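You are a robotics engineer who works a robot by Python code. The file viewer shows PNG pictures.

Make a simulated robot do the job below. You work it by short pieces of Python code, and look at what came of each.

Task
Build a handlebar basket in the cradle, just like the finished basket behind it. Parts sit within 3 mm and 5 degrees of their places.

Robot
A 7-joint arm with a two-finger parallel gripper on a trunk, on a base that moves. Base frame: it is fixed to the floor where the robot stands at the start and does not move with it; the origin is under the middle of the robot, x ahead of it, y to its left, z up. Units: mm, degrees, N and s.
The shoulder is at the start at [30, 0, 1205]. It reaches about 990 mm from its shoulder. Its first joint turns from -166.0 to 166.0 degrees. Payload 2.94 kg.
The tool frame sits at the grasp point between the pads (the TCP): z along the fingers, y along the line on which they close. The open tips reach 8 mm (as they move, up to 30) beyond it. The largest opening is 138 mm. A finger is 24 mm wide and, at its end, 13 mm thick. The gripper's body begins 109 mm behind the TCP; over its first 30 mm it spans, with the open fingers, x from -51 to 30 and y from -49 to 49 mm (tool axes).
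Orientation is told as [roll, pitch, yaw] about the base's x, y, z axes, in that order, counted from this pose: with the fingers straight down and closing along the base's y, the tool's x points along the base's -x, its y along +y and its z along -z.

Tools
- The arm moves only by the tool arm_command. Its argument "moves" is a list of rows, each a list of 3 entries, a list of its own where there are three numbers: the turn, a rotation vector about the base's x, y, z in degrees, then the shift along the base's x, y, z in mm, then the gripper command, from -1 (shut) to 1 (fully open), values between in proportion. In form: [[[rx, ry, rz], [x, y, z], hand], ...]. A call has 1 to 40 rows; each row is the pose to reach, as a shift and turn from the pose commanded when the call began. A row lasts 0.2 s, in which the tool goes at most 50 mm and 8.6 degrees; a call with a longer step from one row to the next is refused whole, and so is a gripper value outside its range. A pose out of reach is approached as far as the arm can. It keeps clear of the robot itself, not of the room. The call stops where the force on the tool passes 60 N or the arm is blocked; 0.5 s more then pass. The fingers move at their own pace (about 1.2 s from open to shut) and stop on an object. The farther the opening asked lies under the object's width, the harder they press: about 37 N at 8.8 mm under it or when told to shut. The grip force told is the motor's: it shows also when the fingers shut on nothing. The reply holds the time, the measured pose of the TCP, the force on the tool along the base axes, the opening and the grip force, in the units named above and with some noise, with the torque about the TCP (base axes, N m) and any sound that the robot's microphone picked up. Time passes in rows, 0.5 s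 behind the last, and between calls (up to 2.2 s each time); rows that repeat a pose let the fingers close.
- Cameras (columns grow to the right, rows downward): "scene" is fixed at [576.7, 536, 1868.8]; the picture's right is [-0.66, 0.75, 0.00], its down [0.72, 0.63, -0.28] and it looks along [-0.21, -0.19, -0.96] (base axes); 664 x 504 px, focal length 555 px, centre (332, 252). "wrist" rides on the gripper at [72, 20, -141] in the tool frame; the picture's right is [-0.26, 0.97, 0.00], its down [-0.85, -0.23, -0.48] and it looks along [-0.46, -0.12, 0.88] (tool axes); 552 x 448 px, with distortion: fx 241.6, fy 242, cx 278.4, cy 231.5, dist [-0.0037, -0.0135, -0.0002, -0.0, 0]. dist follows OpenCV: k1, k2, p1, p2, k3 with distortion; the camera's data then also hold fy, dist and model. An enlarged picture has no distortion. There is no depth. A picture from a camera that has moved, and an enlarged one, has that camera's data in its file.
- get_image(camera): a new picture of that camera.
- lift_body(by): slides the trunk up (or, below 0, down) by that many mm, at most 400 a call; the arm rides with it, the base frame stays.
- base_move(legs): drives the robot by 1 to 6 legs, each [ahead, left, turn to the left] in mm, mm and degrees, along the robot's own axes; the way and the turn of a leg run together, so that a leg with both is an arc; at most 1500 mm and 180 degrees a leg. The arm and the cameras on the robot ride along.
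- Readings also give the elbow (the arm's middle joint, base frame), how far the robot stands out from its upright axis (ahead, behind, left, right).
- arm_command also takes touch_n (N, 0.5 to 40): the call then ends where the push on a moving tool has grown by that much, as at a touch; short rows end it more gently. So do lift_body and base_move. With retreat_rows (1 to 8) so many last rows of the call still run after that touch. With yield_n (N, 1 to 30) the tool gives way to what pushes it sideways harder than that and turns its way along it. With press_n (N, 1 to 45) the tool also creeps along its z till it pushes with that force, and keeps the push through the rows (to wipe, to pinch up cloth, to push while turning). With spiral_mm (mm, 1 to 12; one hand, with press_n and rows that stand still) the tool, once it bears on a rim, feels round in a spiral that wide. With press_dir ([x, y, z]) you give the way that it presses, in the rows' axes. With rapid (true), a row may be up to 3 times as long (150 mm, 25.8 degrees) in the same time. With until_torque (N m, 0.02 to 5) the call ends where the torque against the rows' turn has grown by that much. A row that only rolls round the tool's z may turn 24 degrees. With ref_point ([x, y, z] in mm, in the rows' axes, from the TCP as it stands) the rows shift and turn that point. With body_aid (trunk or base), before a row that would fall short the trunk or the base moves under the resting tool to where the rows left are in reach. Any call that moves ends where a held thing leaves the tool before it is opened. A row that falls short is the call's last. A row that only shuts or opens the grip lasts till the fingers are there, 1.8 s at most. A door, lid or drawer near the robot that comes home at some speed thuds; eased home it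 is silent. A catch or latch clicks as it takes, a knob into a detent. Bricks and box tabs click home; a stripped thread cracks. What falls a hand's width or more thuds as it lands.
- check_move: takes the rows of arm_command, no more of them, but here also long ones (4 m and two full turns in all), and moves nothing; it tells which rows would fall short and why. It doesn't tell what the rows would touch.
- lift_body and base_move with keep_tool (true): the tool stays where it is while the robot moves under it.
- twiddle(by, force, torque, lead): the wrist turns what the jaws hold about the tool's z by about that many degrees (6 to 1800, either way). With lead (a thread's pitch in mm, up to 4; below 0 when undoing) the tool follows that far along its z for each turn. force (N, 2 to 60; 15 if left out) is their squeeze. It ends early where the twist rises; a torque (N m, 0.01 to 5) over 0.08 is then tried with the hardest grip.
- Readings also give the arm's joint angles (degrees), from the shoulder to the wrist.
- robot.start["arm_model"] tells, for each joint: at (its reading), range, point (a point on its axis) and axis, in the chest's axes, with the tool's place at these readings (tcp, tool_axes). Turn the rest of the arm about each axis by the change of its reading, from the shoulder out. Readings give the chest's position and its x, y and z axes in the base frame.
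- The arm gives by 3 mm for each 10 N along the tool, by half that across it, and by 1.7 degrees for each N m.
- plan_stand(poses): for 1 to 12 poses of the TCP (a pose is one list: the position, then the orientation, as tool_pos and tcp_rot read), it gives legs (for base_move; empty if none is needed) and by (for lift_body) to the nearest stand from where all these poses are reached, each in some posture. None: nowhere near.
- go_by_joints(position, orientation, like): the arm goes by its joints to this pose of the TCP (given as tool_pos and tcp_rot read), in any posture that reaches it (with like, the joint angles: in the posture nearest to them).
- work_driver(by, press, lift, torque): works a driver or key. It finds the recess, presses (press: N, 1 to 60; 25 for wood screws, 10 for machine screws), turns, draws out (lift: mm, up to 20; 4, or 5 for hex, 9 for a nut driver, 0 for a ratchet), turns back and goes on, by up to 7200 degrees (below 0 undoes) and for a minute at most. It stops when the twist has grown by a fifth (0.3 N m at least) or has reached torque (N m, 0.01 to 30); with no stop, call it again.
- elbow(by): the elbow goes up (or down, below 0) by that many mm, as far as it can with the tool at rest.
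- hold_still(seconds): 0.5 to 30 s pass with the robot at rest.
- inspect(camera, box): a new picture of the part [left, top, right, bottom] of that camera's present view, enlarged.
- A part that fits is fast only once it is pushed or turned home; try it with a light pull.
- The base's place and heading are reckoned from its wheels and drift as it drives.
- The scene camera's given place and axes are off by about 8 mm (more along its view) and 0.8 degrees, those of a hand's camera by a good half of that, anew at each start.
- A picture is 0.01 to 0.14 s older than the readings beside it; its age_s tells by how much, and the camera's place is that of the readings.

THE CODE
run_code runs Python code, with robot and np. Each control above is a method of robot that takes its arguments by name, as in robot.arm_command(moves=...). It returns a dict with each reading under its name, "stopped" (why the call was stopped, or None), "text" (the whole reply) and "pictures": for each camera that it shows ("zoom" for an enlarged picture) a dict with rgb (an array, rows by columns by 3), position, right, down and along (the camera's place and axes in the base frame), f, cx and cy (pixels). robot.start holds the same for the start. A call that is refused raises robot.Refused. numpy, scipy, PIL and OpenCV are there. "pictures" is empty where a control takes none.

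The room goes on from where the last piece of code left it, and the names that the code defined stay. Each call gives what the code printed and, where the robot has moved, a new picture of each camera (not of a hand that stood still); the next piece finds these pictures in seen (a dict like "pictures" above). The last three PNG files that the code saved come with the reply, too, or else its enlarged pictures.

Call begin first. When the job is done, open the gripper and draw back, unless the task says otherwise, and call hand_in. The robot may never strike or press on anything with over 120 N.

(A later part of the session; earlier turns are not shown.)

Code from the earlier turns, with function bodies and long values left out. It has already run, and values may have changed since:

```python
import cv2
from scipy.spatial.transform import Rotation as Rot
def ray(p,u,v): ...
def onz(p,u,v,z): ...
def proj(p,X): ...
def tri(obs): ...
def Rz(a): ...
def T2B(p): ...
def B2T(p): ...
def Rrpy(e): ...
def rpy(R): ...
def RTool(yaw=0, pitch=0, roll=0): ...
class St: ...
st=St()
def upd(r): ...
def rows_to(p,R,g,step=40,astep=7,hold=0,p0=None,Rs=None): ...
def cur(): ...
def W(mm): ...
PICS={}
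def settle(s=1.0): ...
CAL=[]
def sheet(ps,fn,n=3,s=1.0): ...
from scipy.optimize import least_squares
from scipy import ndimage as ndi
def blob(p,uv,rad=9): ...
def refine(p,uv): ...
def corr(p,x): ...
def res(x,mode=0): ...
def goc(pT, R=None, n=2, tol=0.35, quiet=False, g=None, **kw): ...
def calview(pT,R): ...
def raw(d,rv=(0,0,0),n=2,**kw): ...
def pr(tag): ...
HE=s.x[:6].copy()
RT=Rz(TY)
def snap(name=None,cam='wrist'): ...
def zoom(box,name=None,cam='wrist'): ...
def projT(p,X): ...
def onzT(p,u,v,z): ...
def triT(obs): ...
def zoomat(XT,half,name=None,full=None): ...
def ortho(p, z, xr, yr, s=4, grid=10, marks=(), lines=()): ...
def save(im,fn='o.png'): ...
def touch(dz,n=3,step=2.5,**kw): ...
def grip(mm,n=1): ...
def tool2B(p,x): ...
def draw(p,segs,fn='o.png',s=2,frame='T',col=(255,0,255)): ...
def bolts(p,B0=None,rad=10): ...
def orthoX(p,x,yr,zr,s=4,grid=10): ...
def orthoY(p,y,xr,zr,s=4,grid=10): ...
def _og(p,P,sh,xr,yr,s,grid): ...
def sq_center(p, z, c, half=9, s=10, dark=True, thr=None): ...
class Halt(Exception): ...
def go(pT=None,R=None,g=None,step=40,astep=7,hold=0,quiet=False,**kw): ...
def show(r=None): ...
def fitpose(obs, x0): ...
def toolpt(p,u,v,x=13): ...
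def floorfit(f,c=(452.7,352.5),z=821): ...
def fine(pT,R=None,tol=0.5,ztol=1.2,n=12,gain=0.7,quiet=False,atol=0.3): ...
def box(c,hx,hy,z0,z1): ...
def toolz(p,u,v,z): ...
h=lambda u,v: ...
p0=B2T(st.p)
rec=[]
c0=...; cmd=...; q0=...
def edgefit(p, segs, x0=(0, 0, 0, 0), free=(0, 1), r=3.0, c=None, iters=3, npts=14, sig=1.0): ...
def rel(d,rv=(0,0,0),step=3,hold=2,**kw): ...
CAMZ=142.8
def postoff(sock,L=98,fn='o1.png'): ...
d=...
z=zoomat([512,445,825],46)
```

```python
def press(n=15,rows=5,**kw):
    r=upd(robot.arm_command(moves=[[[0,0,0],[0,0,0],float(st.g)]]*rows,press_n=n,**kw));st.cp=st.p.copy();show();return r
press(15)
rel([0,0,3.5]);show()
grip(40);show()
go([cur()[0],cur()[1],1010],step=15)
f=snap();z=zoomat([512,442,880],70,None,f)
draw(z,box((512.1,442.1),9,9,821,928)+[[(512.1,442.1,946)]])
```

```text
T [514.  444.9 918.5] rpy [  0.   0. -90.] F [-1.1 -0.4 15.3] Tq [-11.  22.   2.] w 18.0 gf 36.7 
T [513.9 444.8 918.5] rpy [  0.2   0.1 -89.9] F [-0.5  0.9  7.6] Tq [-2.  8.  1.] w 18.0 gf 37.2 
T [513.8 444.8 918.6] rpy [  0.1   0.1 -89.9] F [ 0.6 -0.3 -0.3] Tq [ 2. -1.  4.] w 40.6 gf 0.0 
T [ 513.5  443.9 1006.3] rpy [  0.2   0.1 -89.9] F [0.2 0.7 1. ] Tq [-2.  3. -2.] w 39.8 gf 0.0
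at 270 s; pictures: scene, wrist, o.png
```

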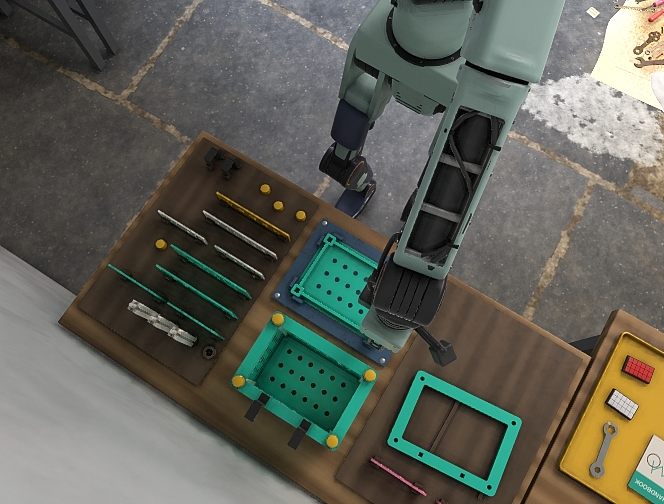

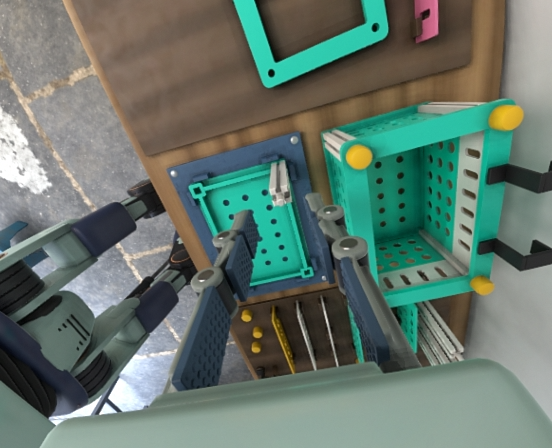

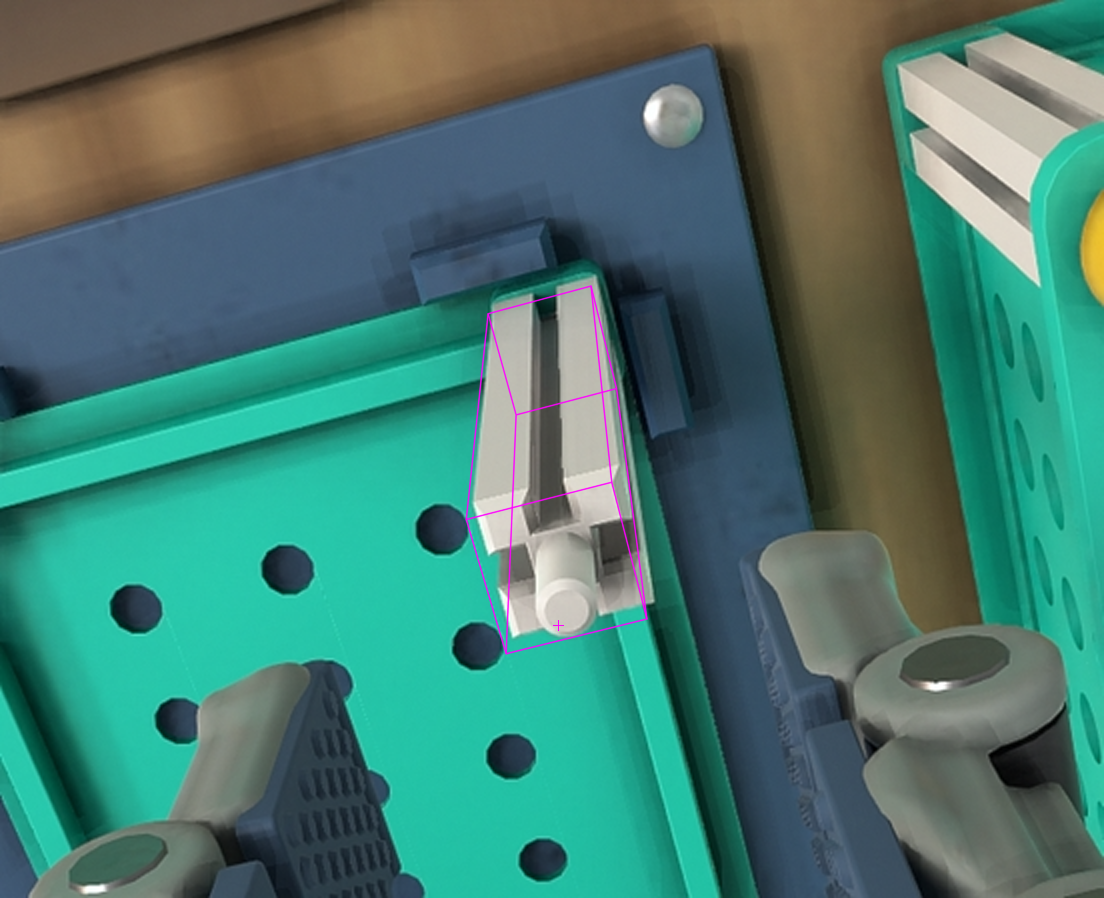

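```python
def filt(k=0.4):
    if np.linalg.norm(st.r['ft_force'])<3.0: st.cp=st.cp+k*(st.p-st.cp)
def mv(pT,R=None,step=30,g=None,**kw):
    r=go(pT,R,g=g,step=step,quiet=True,hold=1,**kw)
    if not r['stopped']: filt()
    return r
MOUNT=np.mean([p['tR'].T@(corr(p,HE)['position']-p['tp']) for p in CAL]+[p['tR'].T@(p['position']-p['tp']) for k,p in PICS.items() if 'tp' in p and 'dist' in p and p['dist'] is not None],0);print(MOUNT)
def camtcp(f): return B2T(f['position']-f['tR']@MOUNT)
def postsegs(x,y,zf,h=25): return [[(x-8.5,y+9,zf),(x-3,y+9,zf)],[(x+3,y+9,zf),(x+8.5,y+9,zf)],[(x-9,y+9,zf+1),(x-9,y+9,zf+h)],[(x+9,y+9,zf+1),(x+9,y+9,zf+h)]]
def pickpost(y):
    grip(38)
    mv([700.2,y,1010],RTool(-90));mv([700.2,y,985])
    r=mv([700.2,y,913],step=5,touch_n=5)
    if r['stopped']: show();raise Halt('touch')
    for i in range(3):
        f=snap();t=camtcp(f);z=zoomat([t[0],t[1]+3,850],55,None,f)
        a,oa,ea=edgefit(z,postsegs(t[0],t[1],815.7,40),r=3.5);print('post off',a[:2],ea)
        if np.linalg.norm(a[:2])<0.6: break
        rel([a[0],a[1],0])
    draw(z,oa,'o1.png')
    assert ea[0]<0.5 and np.linalg.norm(a[:2])<1.5
    zs=[B2T(st.p)[2],t[2],cur()[2]]
    grip(0,1);show();assert abs(st.r['width']-18)<1.5
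    r=rel([0,0,25],step=3,hold=0,touch_n=15);show();assert not r['stopped']
    mv([700,y,1030],step=20)
    return np.mean(zs)-815.7
def postoff(sock,L=98,fn='o2.png'):
    f=snap();t=camtcp(f)
    z=zoomat([t[0],t[1]+3,(t[2]-L+821)/2],46,None,f)
    x,y=t[:2]
    a,oa,ea=edgefit(z,postsegs(x,y,t[2]-L),r=2)
    sx,sy=sock
    S=[[(sx-4,sy+5,821),(sx+4,sy+5,821)],[(sx-5,sy+4.6,821),(sx-5,sy+2,821)],[(sx+5,sy+4.6,821),(sx+5,sy+2,821)],[(sx-7,sy+10,821),(sx+7,sy+10,821)]]
    q=sq_center(z,821,(sx,sy+3),half=7,thr=0.55)
    b,ob,eb=edgefit(z,S,r=3)
    d=np.array([sx+b[0]-x-a[0],sy+b[1]-y-a[1]])
    draw(z,oa+ob,fn);print('post',a[:2],ea,'sock',b[:2],eb,'offset',d)
    return d
def hoverpost(sock,L):
    mv([600,cur()[1],1070]);mv([sock[0],cur()[1],1070]);mv([sock[0],sock[1],1070]);mv([sock[0],sock[1],1000]);mv([sock[0],sock[1],821+L+27],step=15)
    for i in range(3):
        d=postoff(sock,L)
        if np.linalg.norm(d)<0.45: break
        assert np.linalg.norm(d)<4.5
        rel([d[0],d[1],0])
    show()
mv([512,442,1040]);mv([520,200,1040])
L=pickpost(143.5);print(L)
SK={'BL':(512.4,442.5),'FL':(392.4,442.5),'BR':(512.4,262.4),'FR':(392.4,262.4)}
hoverpost(SK['FL'],L)
```

```text
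[  77.85   18.81 -142.56]
post off [1.14 2.33] (0.13, 1.0)
post off [0.87 0.77] (0.13, 1.0)
post off [-0.51 -1.91] (0.14, 1.0)
Traceback (most recent call last):
  File "code48", line 49, in <module>
    L=pickpost(143.5);print(L)
  File "code48", line 22, in pickpost
    assert ea[0]<0.5 and np.linalg.norm(a[:2])<1.5
           ^^^^^^^^^^^^^^^^^^^^^^^^^^^^^^^^^^^^^^^
AssertionError
at 283 s; pictures: scene, wrist, o1.png
```

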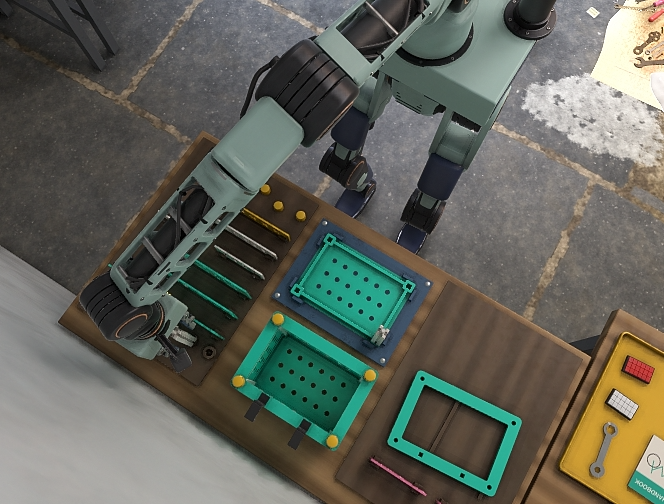

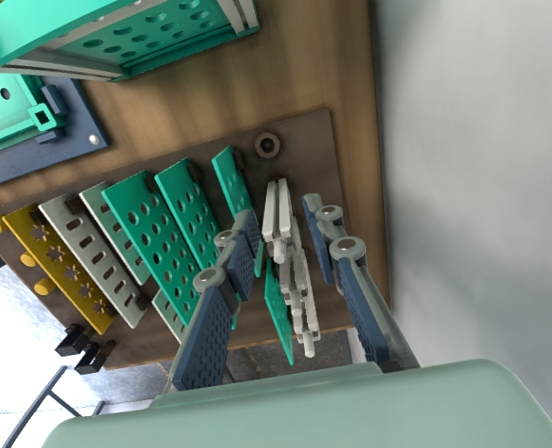

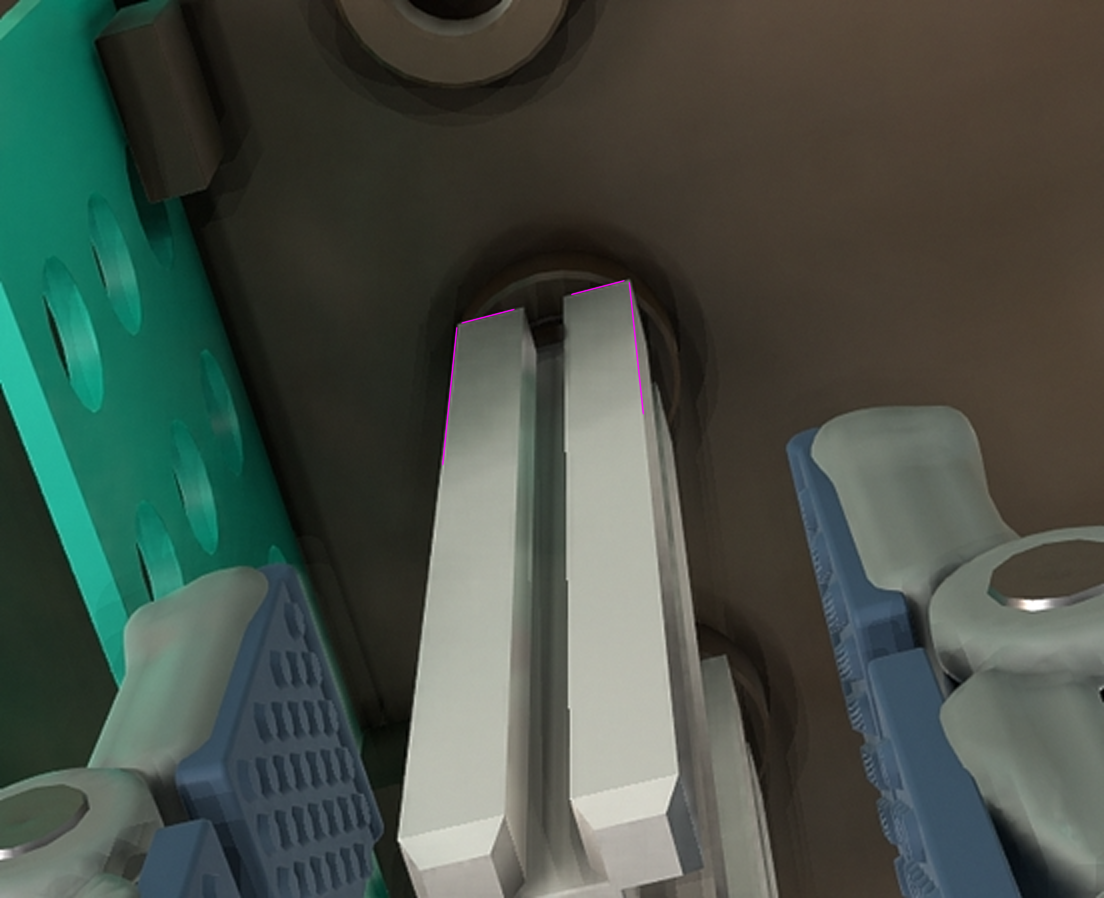

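```python
def pickpost(y,approach=True):
    if approach:
        grip(38)
        mv([700.6,y,1010],RTool(-90));mv([700.6,y,985])
        r=mv([700.6,y,913],step=5,touch_n=5)
        if r['stopped']: show();raise Halt('touch')
    zs=[]
    for i in range(5):
        f=snap();t=camtcp(f);z=zoomat([t[0],t[1]+3,850],55,None,f);zs+=[t[2],B2T(st.p)[2]]
        a,oa,ea=edgefit(z,postsegs(t[0],t[1],815.7,40),r=3.5);print('post off',a[:2],ea)
        if abs(a[0])<0.7 and abs(a[1])<1.3: break
        rel([.6*a[0],.6*a[1],0])
    draw(z,oa,'o1.png')
    assert ea[0]<0.5 and np.linalg.norm(a[:2])<2
    grip(0,1);show();assert abs(st.r['width']-18)<1.5
    r=rel([0,0,25],step=3,hold=0,touch_n=15);show();assert not r['stopped']
    mv([700,y,1030],step=20)
    return np.mean(zs)-815.7
def hoverpost(sock,L):
    mv([600,cur()[1],1070]);mv([sock[0],cur()[1],1070]);mv([sock[0],sock[1],1070]);mv([sock[0],sock[1],1000]);mv([sock[0],sock[1],821+L+27],step=15)
    for i in range(5):
        d=postoff(sock,L)
        if np.linalg.norm(d)<0.6: break
        assert np.linalg.norm(d)<4.5
        rel([.6*d[0],.6*d[1],0])
    show()
L=pickpost(143.5,False);print(L)
SK={'BL':(512.4,442.5),'FL':(392.4,442.5),'BR':(512.4,262.4),'FR':(392.4,262.4)}
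hoverpost(SK['FL'],L)
```

```text
post off [0.09 1.37] (0.15, 1.0)
post off [0.57 0.08] (0.14, 1.0)
T [700.2 142.9 911.5] rpy [  0.1   0.1 -89.9] F [-0.4  0.3  0.4] Tq [-4.  2.  3.] w 18.2 gf 37.4 
T [700.7 143.4 937.6] rpy [  0.1   0.1 -89.9] F [-0.1  0.7 -0.1] Tq [1. 4. 0.] w 18.2 gf 36.6 
95.93927247588249
post [1.05 1.01] (0.02, 1.0) sock [1.15 0.54] (0.29, 1.0) offset [0.61 1.98]
post [0.93 0.79] (0.01, 1.0) sock [0.91 0.67] (0.38, 1.0) offset [-0.53  0.28]
T [392.7 442.8 943. ] rpy [  0.1   0.1 -89.9] F [-0.5 -0.1 -1.3] Tq [-0. -6.  0.] w 18.2 gf 37.0
at 297 s; pictures: scene, wrist, o1.png, o2.png
```

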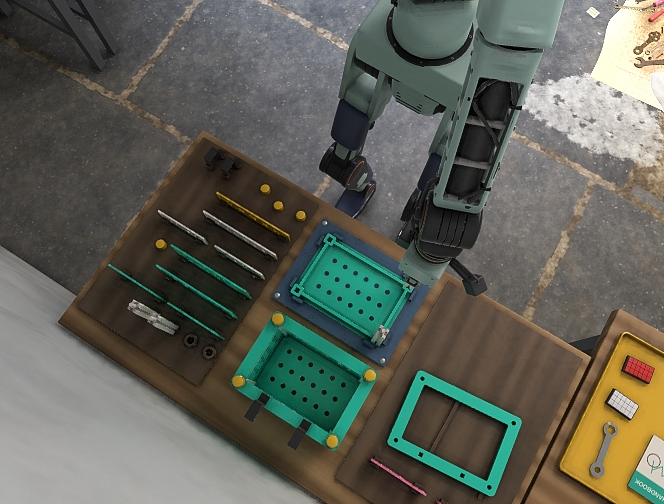

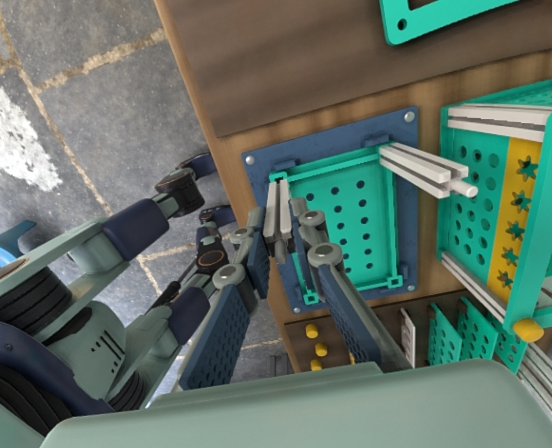

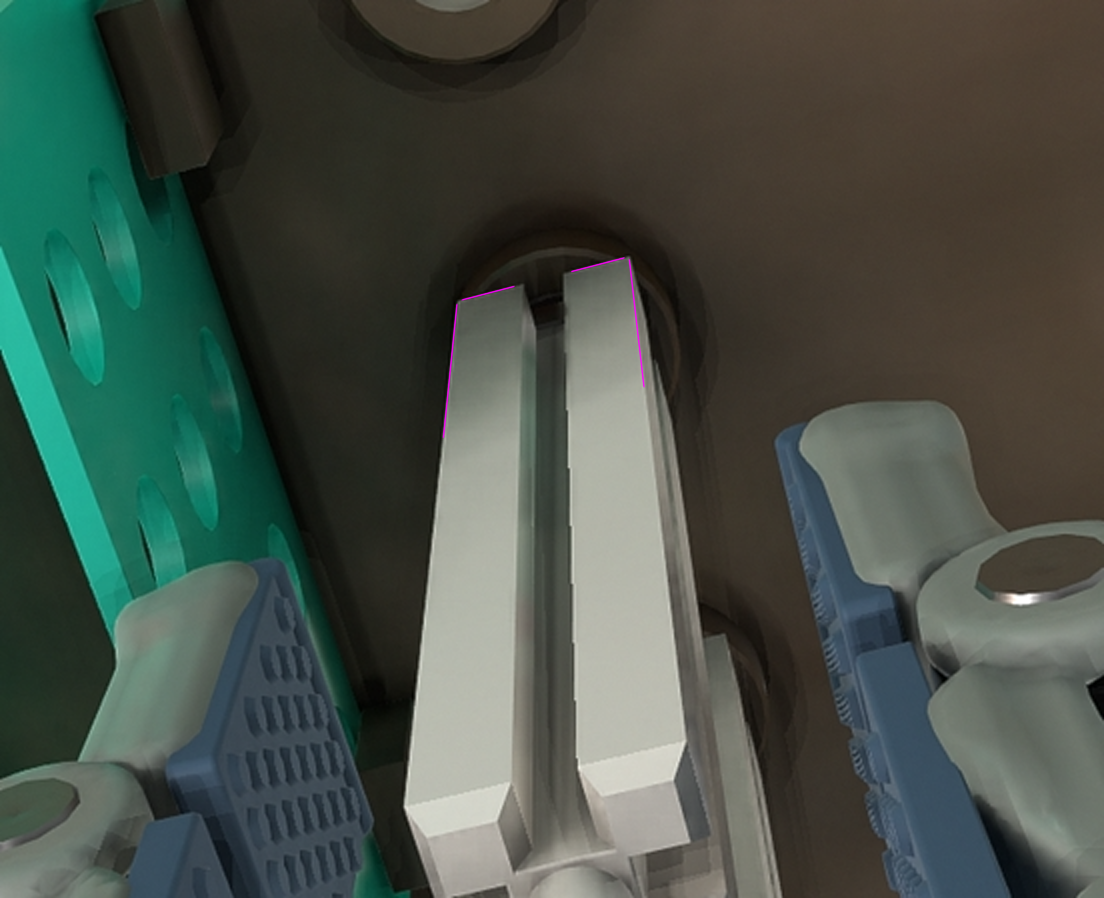

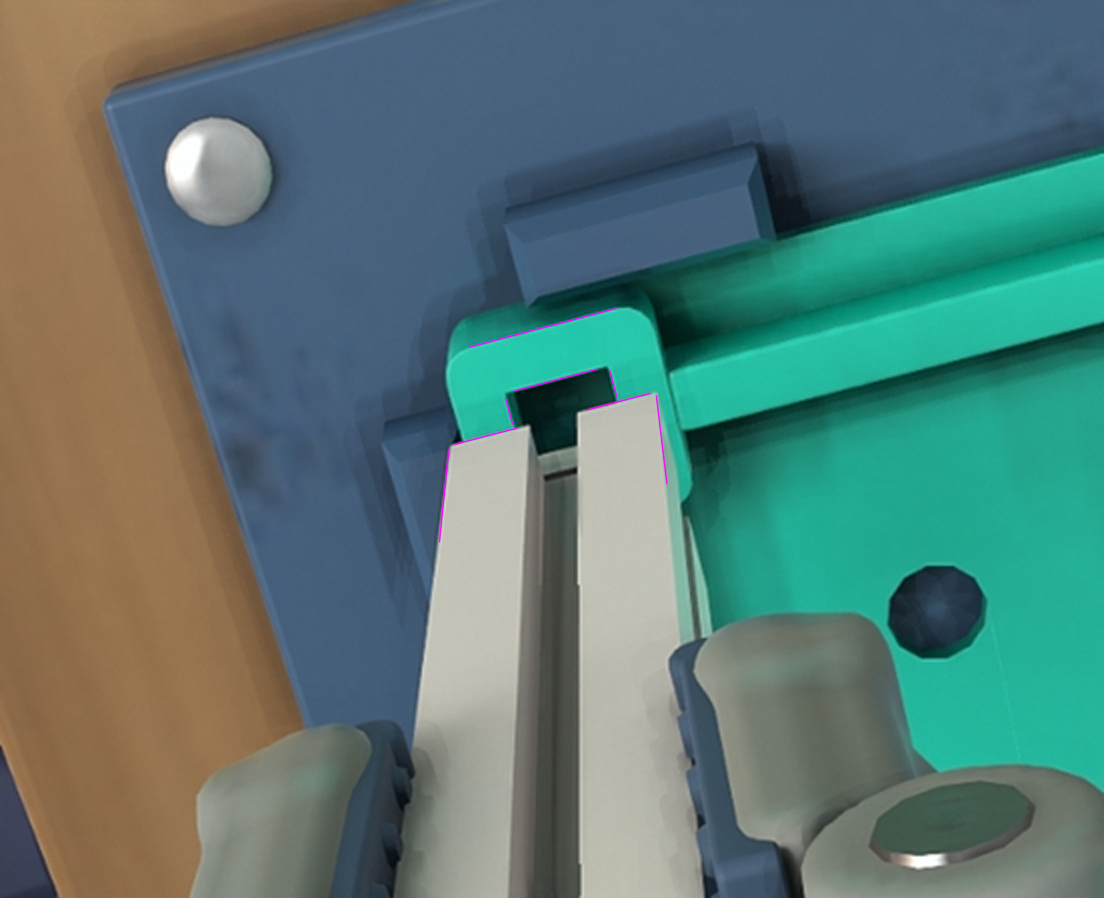

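```python
def seatpost(L):
    r=rel([0,0,-32],step=1.5,hold=0,touch_n=5);show()
    heard='snap' in r['text']
    if B2T(st.p)[2]>821+L+13: raise Halt('early touch')
    if B2T(st.p)[2]>821+L+3.5: r=press(15,rows=5,spiral_mm=3)
    else: r=press(15)
    heard=heard or 'snap' in r['text']
    print('heard',heard,'z over seat',B2T(st.p)[2]-821-L)
    return heard
def release(w=40,zup=1040,back=4):
    rel([0,0,back]);grip(w);st.cp=st.p.copy()
    mv([cur()[0],cur()[1],zup],step=15);show()
if seatpost(L): release()
```

```text
T [393.9 443.2 917. ] rpy [  0.    0.1 -89.9] F [ 0.4 -0.3  0.6] Tq [-2.  6.  2.] w 18.2 gf 37.0 STOP stopped in row 21: the force on the tool changed by as much as was asked; the commanded pose now lies on the row's line, as far along as the tool got
    ['heard: snap']
T [393.8 443.3 916.8] rpy [  0.2   0.1 -89.9] F [ 0.9 -1.1 15.3] Tq [-7.  9.  3.] w 18.2 gf 37.4 
heard True z over seat -0.13927247588253522
T [ 391.7  442.7 1037.9] rpy [  0.2   0.2 -89.9] F [-0.4  0.3 -0.2] Tq [ 3. -2.  2.] w 40.0 gf 0.1
at 307 s; pictures: scene, wrist
```

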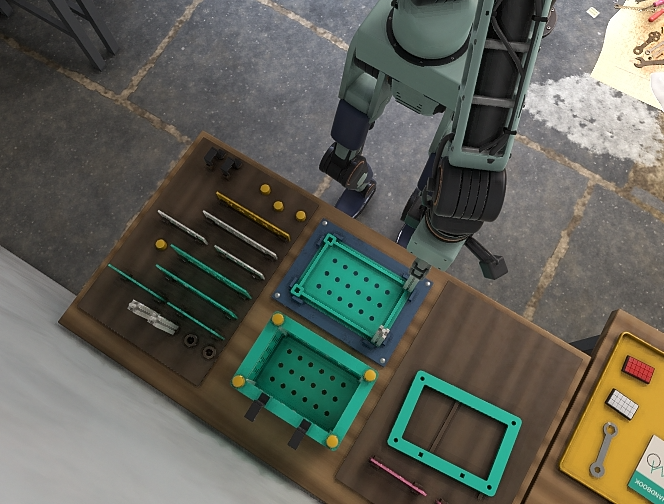

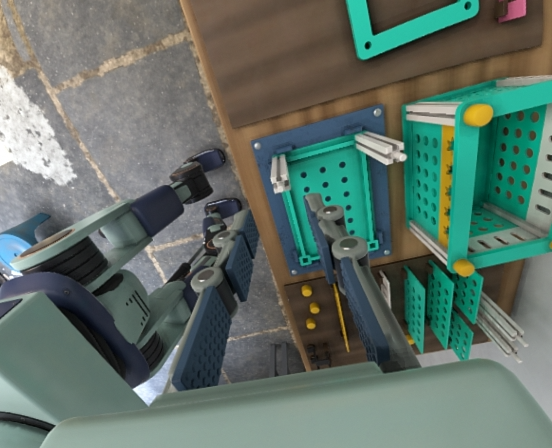

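```python
mv([480,200,1040])
L=pickpost(100.5);print(L)
hoverpost(SK['BR'],L)
if seatpost(L): release()
```

```text
post off [-1.66 -2.32] (0.14, 0.91)
post off [-0.64 -0.51] (0.14, 1.0)
T [702.4 101.1 913.5] rpy [  0.2   0.3 -90. ] F [-1.6 -0.4 -0.2] Tq [ 5.  3. -1.] w 18.1 gf 36.5 
T [701.4 101.4 937.6] rpy [  0.2   0.3 -90. ] F [0.1 0.1 0. ] Tq [ 2. -0.  2.] w 18.1 gf 37.2 
97.24928023722498
post [ 0.86 -0.06] (0.22, 1.0) sock [0.52 1.28] (0.47, 1.0) offset [2.19 0.84]
post [0.75 0.44] (0.2, 1.0) sock [-0.53  1.02] (0.35, 1.0) offset [-0.26  0.41]
T [512.4 263.1 946.1] rpy [  0.2   0.3 -90. ] F [ 1.  -0.1 -0.1] Tq [3. 2. 0.] w 18.1 gf 36.9 
T [514.8 262.5 928. ] rpy [  0.2   0.3 -90. ] F [1.4 0.5 0.3] Tq [-2. -1.  3.] w 18.1 gf 36.5 STOP stopped in row 14: the force on the tool changed by as much as was asked; the commanded pose now lies on the row's line, as far along as the tool got
T [517.  261.5 928.2] rpy [  0.4   0.4 -90.8] F [-0.7  1.3  8.2] Tq [ 9.  7. -2.] w 18.1 gf 37.0 
    ['the tool went since the first touch: [2.9, -0.5, -1.1]']
heard False z over seat 9.950719762775066
at 349 s; pictures: scene, wrist, o1.png, o2.png
```

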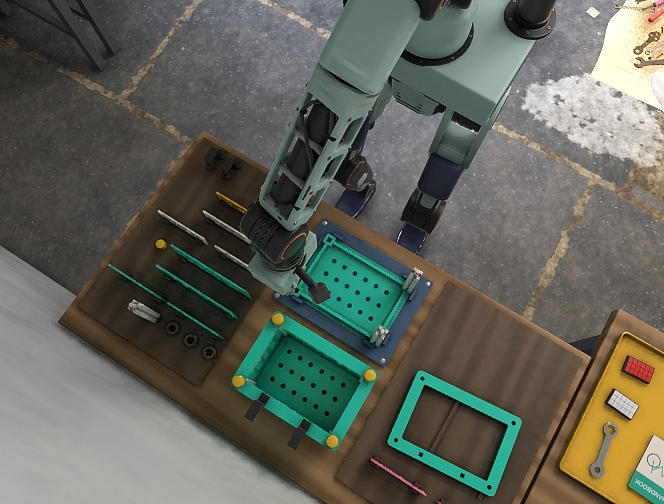

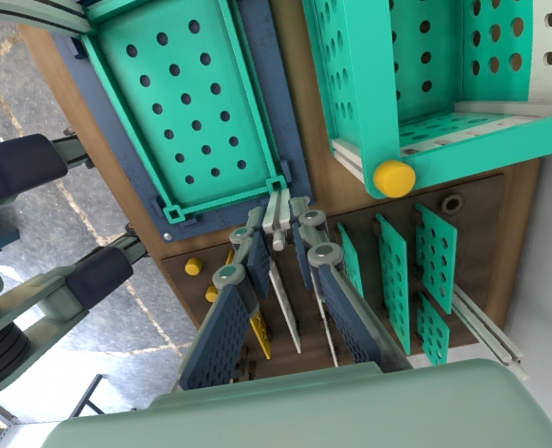

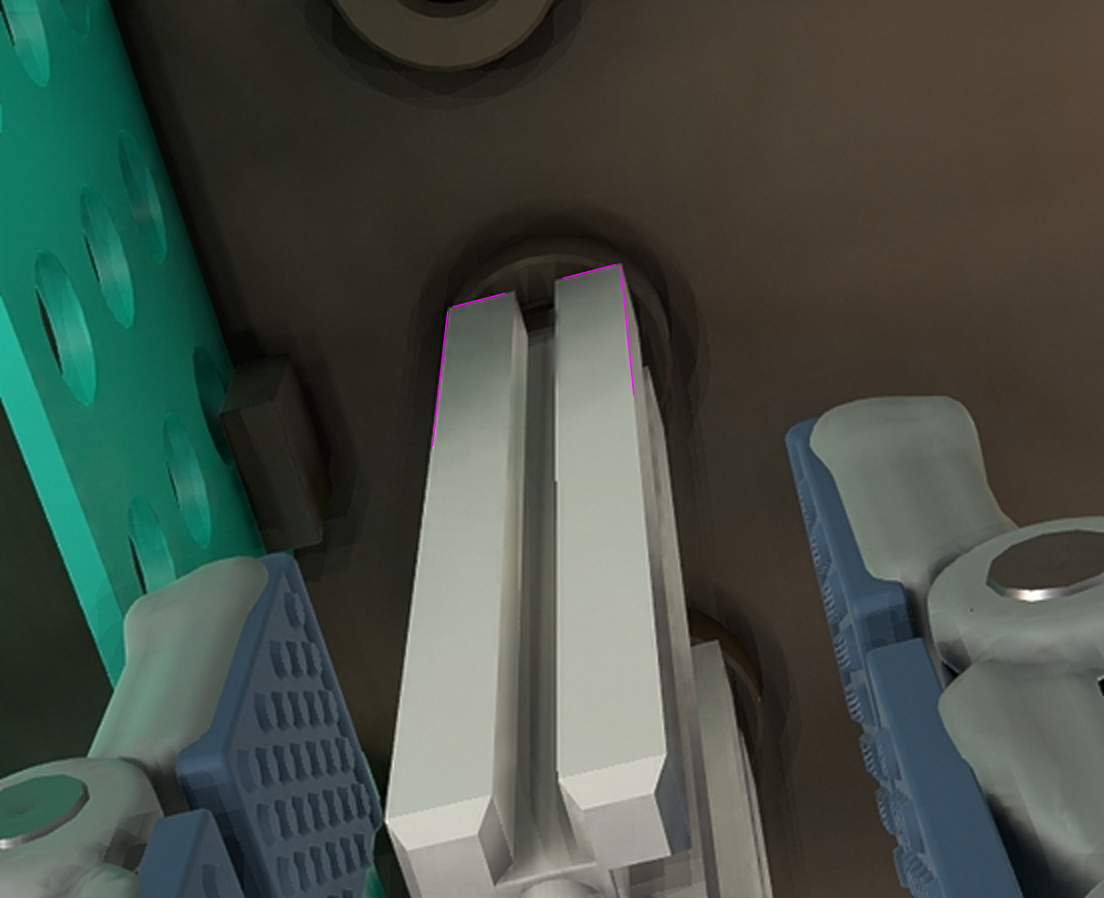

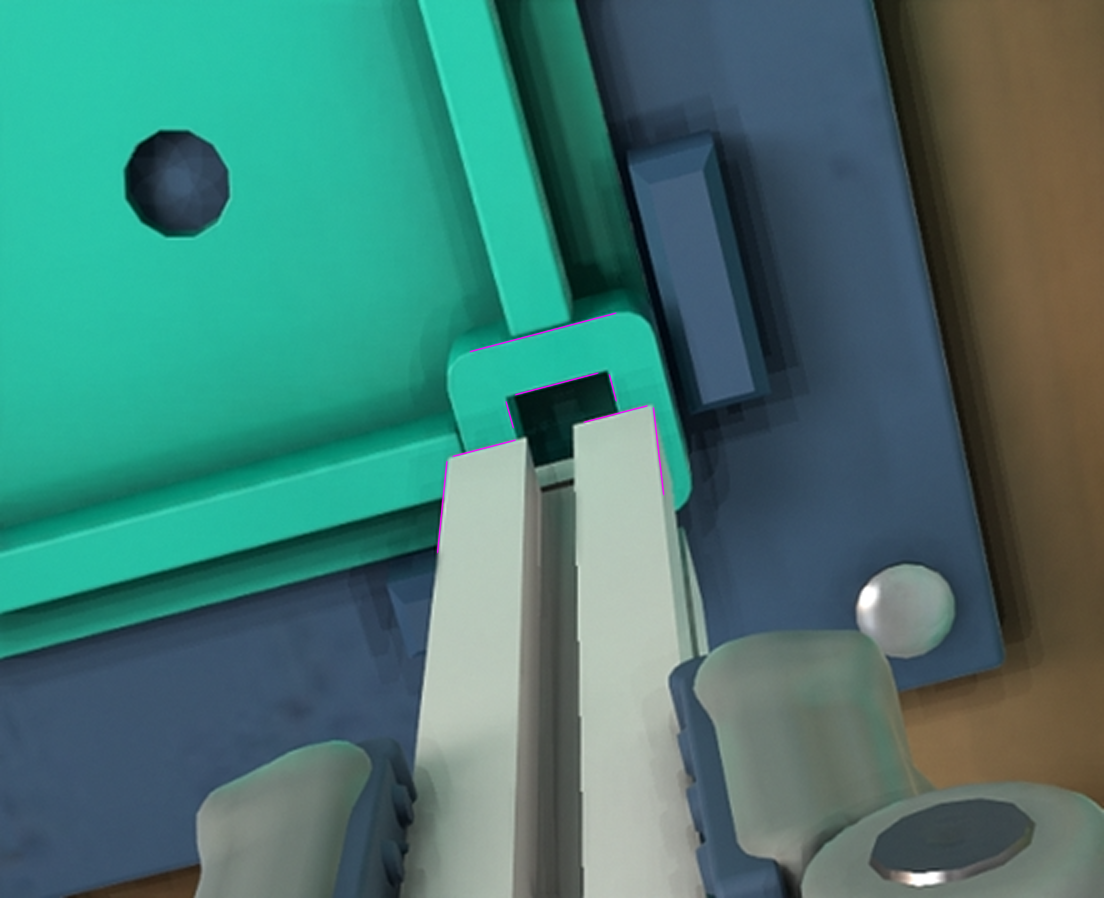

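```python
f=snap();z=zoom([225,160,335,270],'tl0');save(z['rgb'],'o1.png')
rel([0,0,22]);show()
f=snap('tl1');z=zoom([225,160,335,270],'tl1z')
save(cv2.resize(z['rgb'],None,fx=2,fy=2,interpolation=cv2.INTER_CUBIC),'o2.png')
```

```text
T [517.7 260.5 945.2] rpy [ -0.1   0.1 -90.1] F [ 1.1  0.3 -0.1] Tq [ 2. -2. -1.] w 18.1 gf 36.7
at 351 s; pictures: scene, wrist, o1.png, o2.png
```

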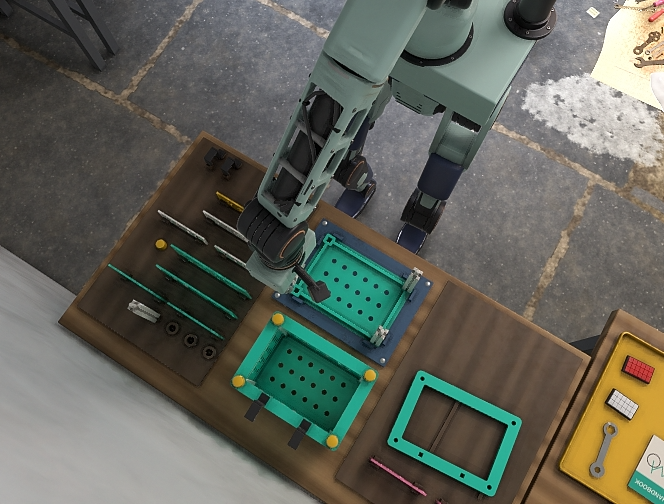

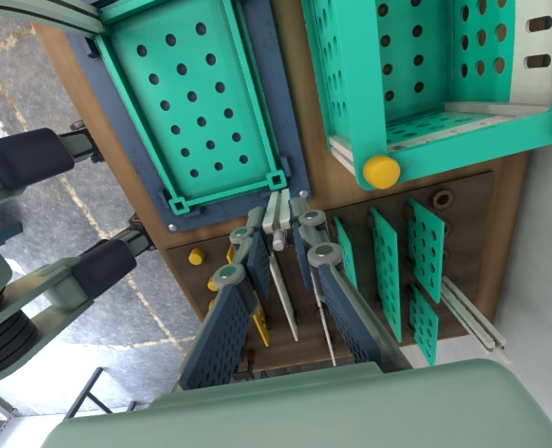

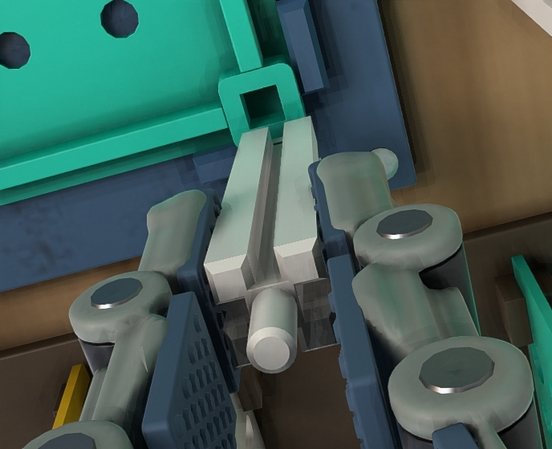

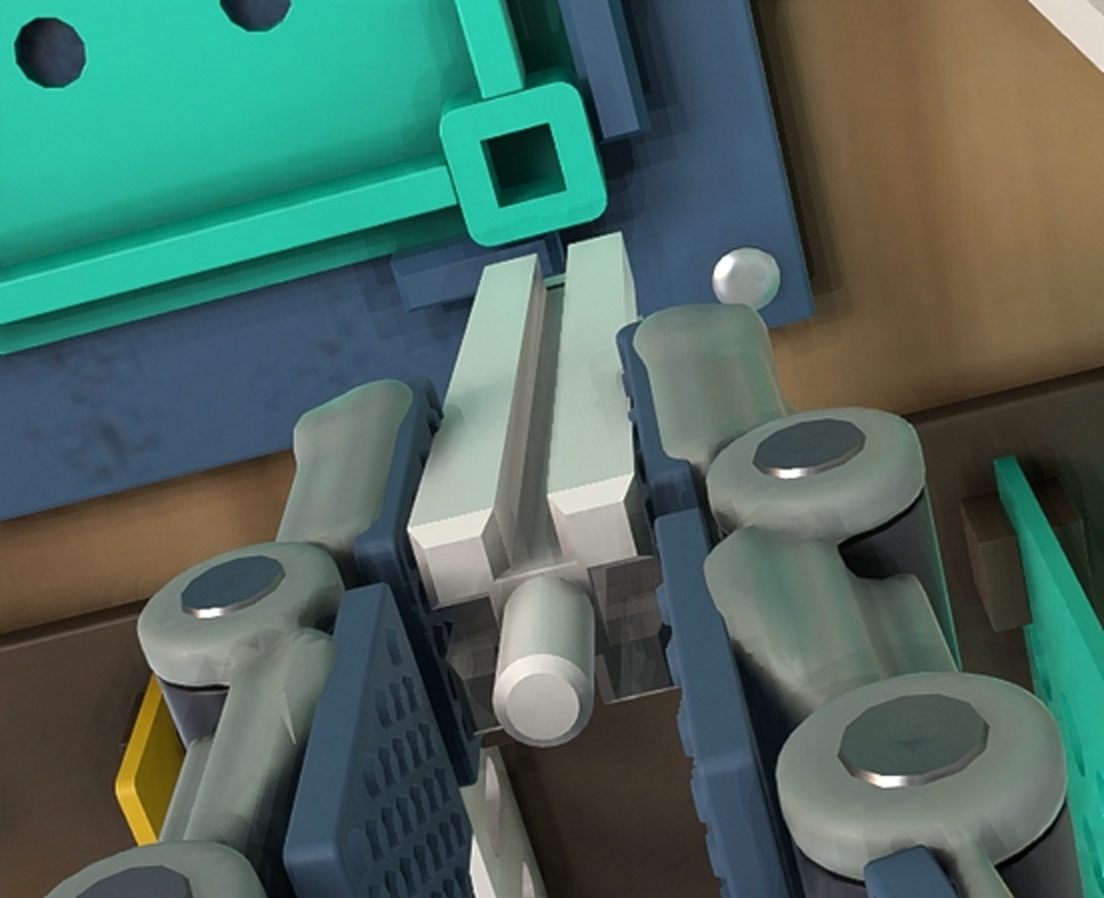

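```python
def toolcam(p):
    # the picture with its camera given in the tool frame (fixed mount)
    q=dict(p);R=p['tR'];q['position']=MOUNT.copy()
    C=R.T@np.stack([p['right'],p['down'],p['along']],1)
    q['right'],q['down'],q['along']=C.T;return q
def tx(q,u,v,ax,val):
    o,d=ray(q,u,v);return o+d*(val-o[ax])/d[ax]
q=toolcam(PICS['pg1z'])
A=[tx(q,212.5,165,2,98),tx(q,265,152.5,2,98)];xf=np.mean([a[0] for a in A]);print(A)
sh=[tx(q,196,321,0,xf),tx(q,281,302,0,xf)];pin=tx(q,250,400,0,xf-9);print(sh,pin)
Hs=98-np.mean([a[2] for a in sh]);Hp=98-pin[2];print(Hs,Hp)
q=toolcam(PICS['tl1z'])
obs=[((9,-9,0),h(485,267)),((9,9,0),h(622,233)),((9,-9,-Hs),h(409,530)),((9,9,-Hs),h(634,475)),((0,0,-Hp),h(543,704))]
def ff(x):
    R=Rot.from_euler('y',x[3],degrees=True).as_matrix()
    return np.concatenate([proj(q,x[:3]+R@np.array(m,float))[0]-uv for m,uv in obs])
s=least_squares(ff,[-10,0,98,-7]);print(s.x,s.fun)
```

```text
[array([ 8.48, -8.27, 98.  ]), array([ 8.07,  9.7 , 98.  ])]
[array([ 8.27, -8.66, -8.76]), array([ 8.27,  9.41, -9.24])] [ -0.73   0.24 -27.93]
107.00168583768095 125.92645878846422
[-12.23   0.5  100.22  -8.58] [ 1.9  -0.28  1.06 -0.61  0.08  0.02 -0.86  0.65 -0.91 -0.12]
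at 351 s; pictures: none, as the robot has not moved
```

```python
PF=s.x[:3].copy();tilt=s.x[3]
Rn=RTool(-90)@Rot.from_euler('y',-tilt,degrees=True).as_matrix()
def footT(f,PF): return camtcp(f)+B2T(f['tR']@PF)
def blocksegs(sx,sy): return [[(sx-3.5,sy+5,821),(sx+3.5,sy+5,821)],[(sx-10,sy+3.5,821),(sx-10,sy+7,821)],[(sx+10,sy+3.5,821),(sx+10,sy+7,821)],[(sx-7,sy+10,821),(sx-4,sy+10,821)],[(sx+4,sy+10,821),(sx+7,sy+10,821)]]
def postoff2(sock,PF,fn='o2.png'):
    f=snap();x,y,zf=footT(f,PF)
    z=zoomat([x,y+3,(zf+821)/2],46,None,f)
    a,oa,ea=edgefit(z,postsegs(x,y,zf),r=2)
    sx,sy=sock
    best=None
    for dx in(-1.5,0,1.5):
        for dy in(-1.5,0,1.5):
            b,ob,eb=edgefit(z,blocksegs(sx,sy),x0=(dx,dy,0,0),r=1.5)
            sc=eb[0]+2*(1-eb[1])
            if best is None or sc<best[0]: best=(sc,b,ob,eb)
    _,b,ob,eb=best
    d=np.array([sx+b[0]-x-a[0],sy+b[1]-y-a[1]])
    draw(z,oa+ob,fn);print('zf %.1f'%zf,'post',a[:2],ea,'sock',b[:2],eb,'offset',d)
    return d
tgt=np.array([*SK['BR'],821+24])-B2T(Rn@PF)
mv(tgt+[0,0,5],Rn,step=5);mv(tgt);show()
d=postoff2(SK['BR'],PF)
f=snap();z=zoom([225,160,335,270]);x,y,zf=footT(f,PF)
draw(z,box((x,y),9,9,zf,zf+107)+[[(x,y,zf+126)]],'o1.png')
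```

```text
T [510.1 259.7 942.3] rpy [  0.1   8.8 -90. ] F [ 0.1 -0.4  0.5] Tq [1. 1. 1.] w 18.1 gf 36.8 
zf 840.8 post [-0.75 -0.32] (0.15, 0.95) sock [2.4  0.05] (0.03, 0.91) offset [4.06 0.33]
at 353 s; pictures: scene, wrist, o2.png, o1.png
```

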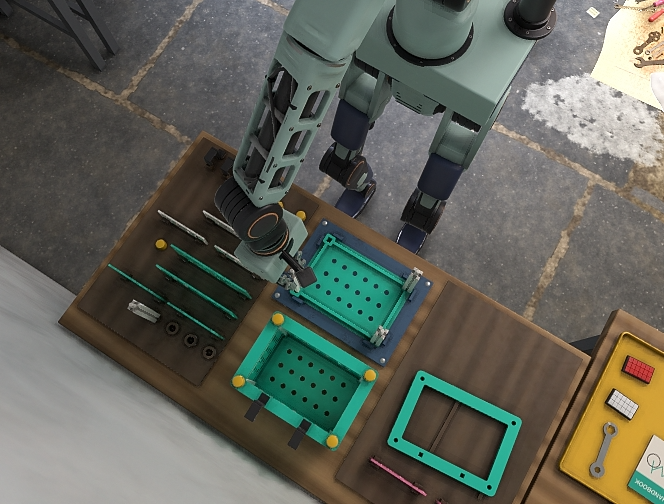

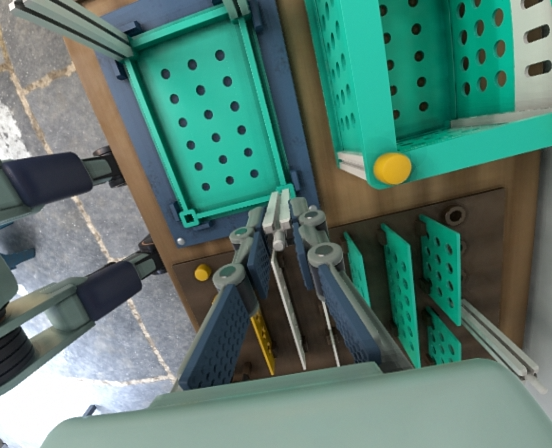

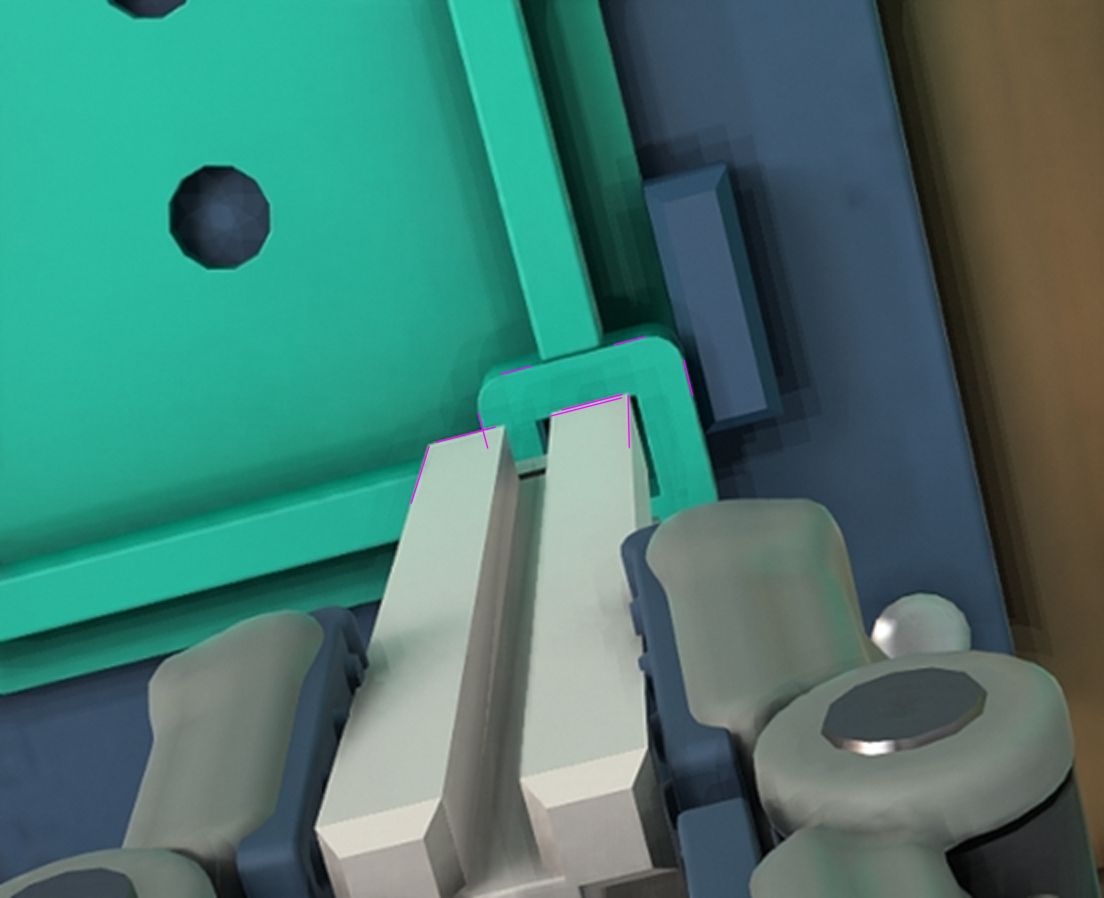

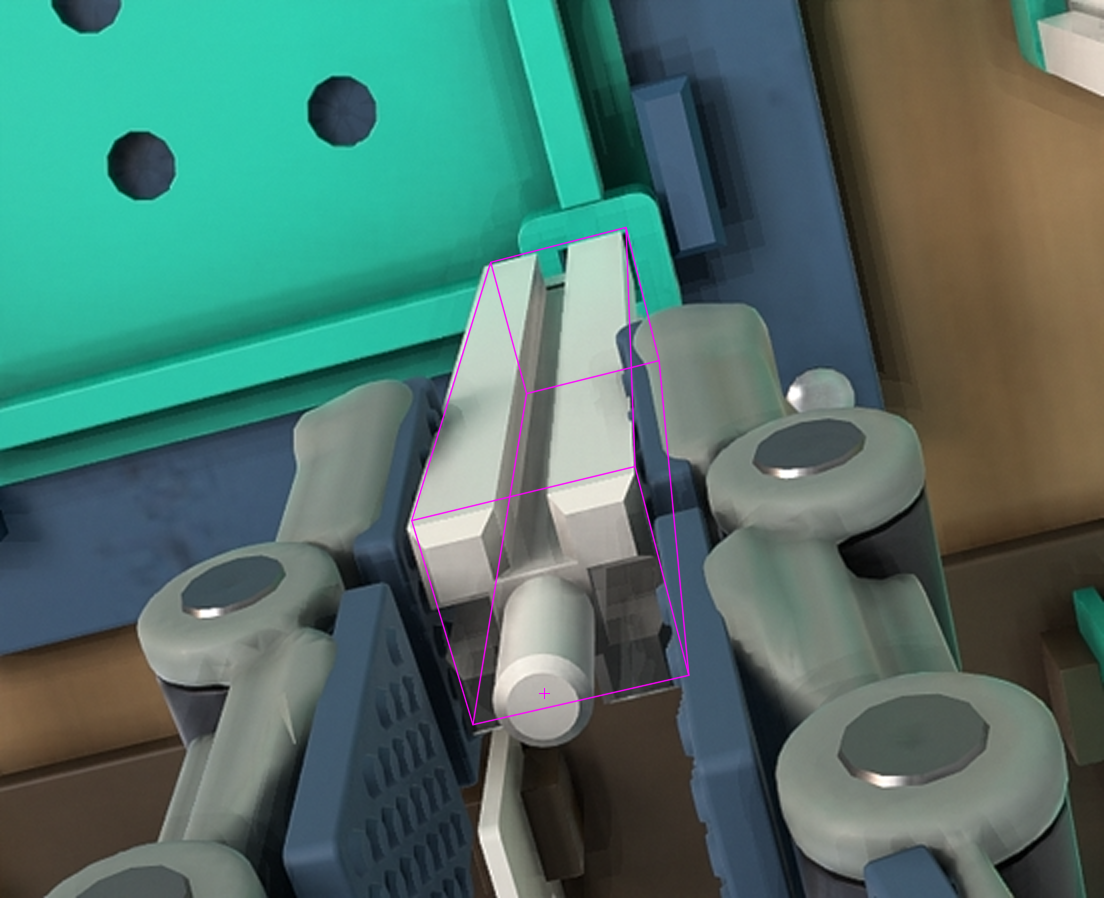

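```python
def servo(fn,tol=0.5,n=7,gain=0.65,lim=5):
    for i in range(n):
        d=fn()
        if np.linalg.norm(d)<tol: return True
        assert np.linalg.norm(d)<lim
        rel([gain*d[0],gain*d[1],0])
    return False
rel([3,0,-3])
servo(lambda:postoff2(SK['BR'],PF))
show()
r=rel([0,0,-22],step=1.2,hold=0,touch_n=5);show()
f=snap();print(footT(f,PF));z=zoom([225,160,335,270]);save(z['rgb'],'o1.png')
```

```text
zf 837.9 post [-0.73 -0.25] (0.13, 1.0) sock [ 0.99 -0.11] (0.03, 0.77) offset [0.67 0.01]
zf 837.7 post [-0.44  0.02] (0.15, 1.0) sock [ 1.75 -0.57] (0.03, 0.8) offset [-0.5   0.38]
zf 837.7 post [-0.38  0.01] (0.14, 1.0) sock [ 1.76 -0.51] (0.03, 0.83) offset [-0.57  0.35]
zf 840.4 post [-0.8  -0.06] (0.15, 1.0) sock [0.85 0.15] (0.04, 0.93) offset [0.09 0.67]
zf 840.3 post [-0.79 -0.05] (0.17, 1.0) sock [0.88 0.2 ] (0.02, 0.91) offset [0.09 0.63]
zf 839.4 post [-0.47 -0.49] (0.14, 1.0) sock [ 0.32 -0.9 ] (0.25, 0.87) offset [-1.81 -0.68]
zf 839.0 post [-0.49 -0.47] (0.14, 1.0) sock [ 2.58 -0.49] (0.02, 0.77) offset [ 0.7  -0.12]
T [514.1 258.8 940.7] rpy [  0.1   8.8 -90.2] F [-0.5 -0.5 -0.8] Tq [1. 4. 0.] w 18.1 gf 36.5 
T [513.  258.6 928.4] rpy [  0.1   8.8 -90.2] F [ 0.4  0.5 -0.2] Tq [ 3. -2. -2.] w 18.1 gf 37.0 STOP stopped in row 15: the force on the tool changed by as much as was asked; the commanded pose now lies on the row's line, as far along as the tool got
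[512.5  262.39 826.72]
at 362 s; pictures: scene, wrist, o2.png, o1.png
```

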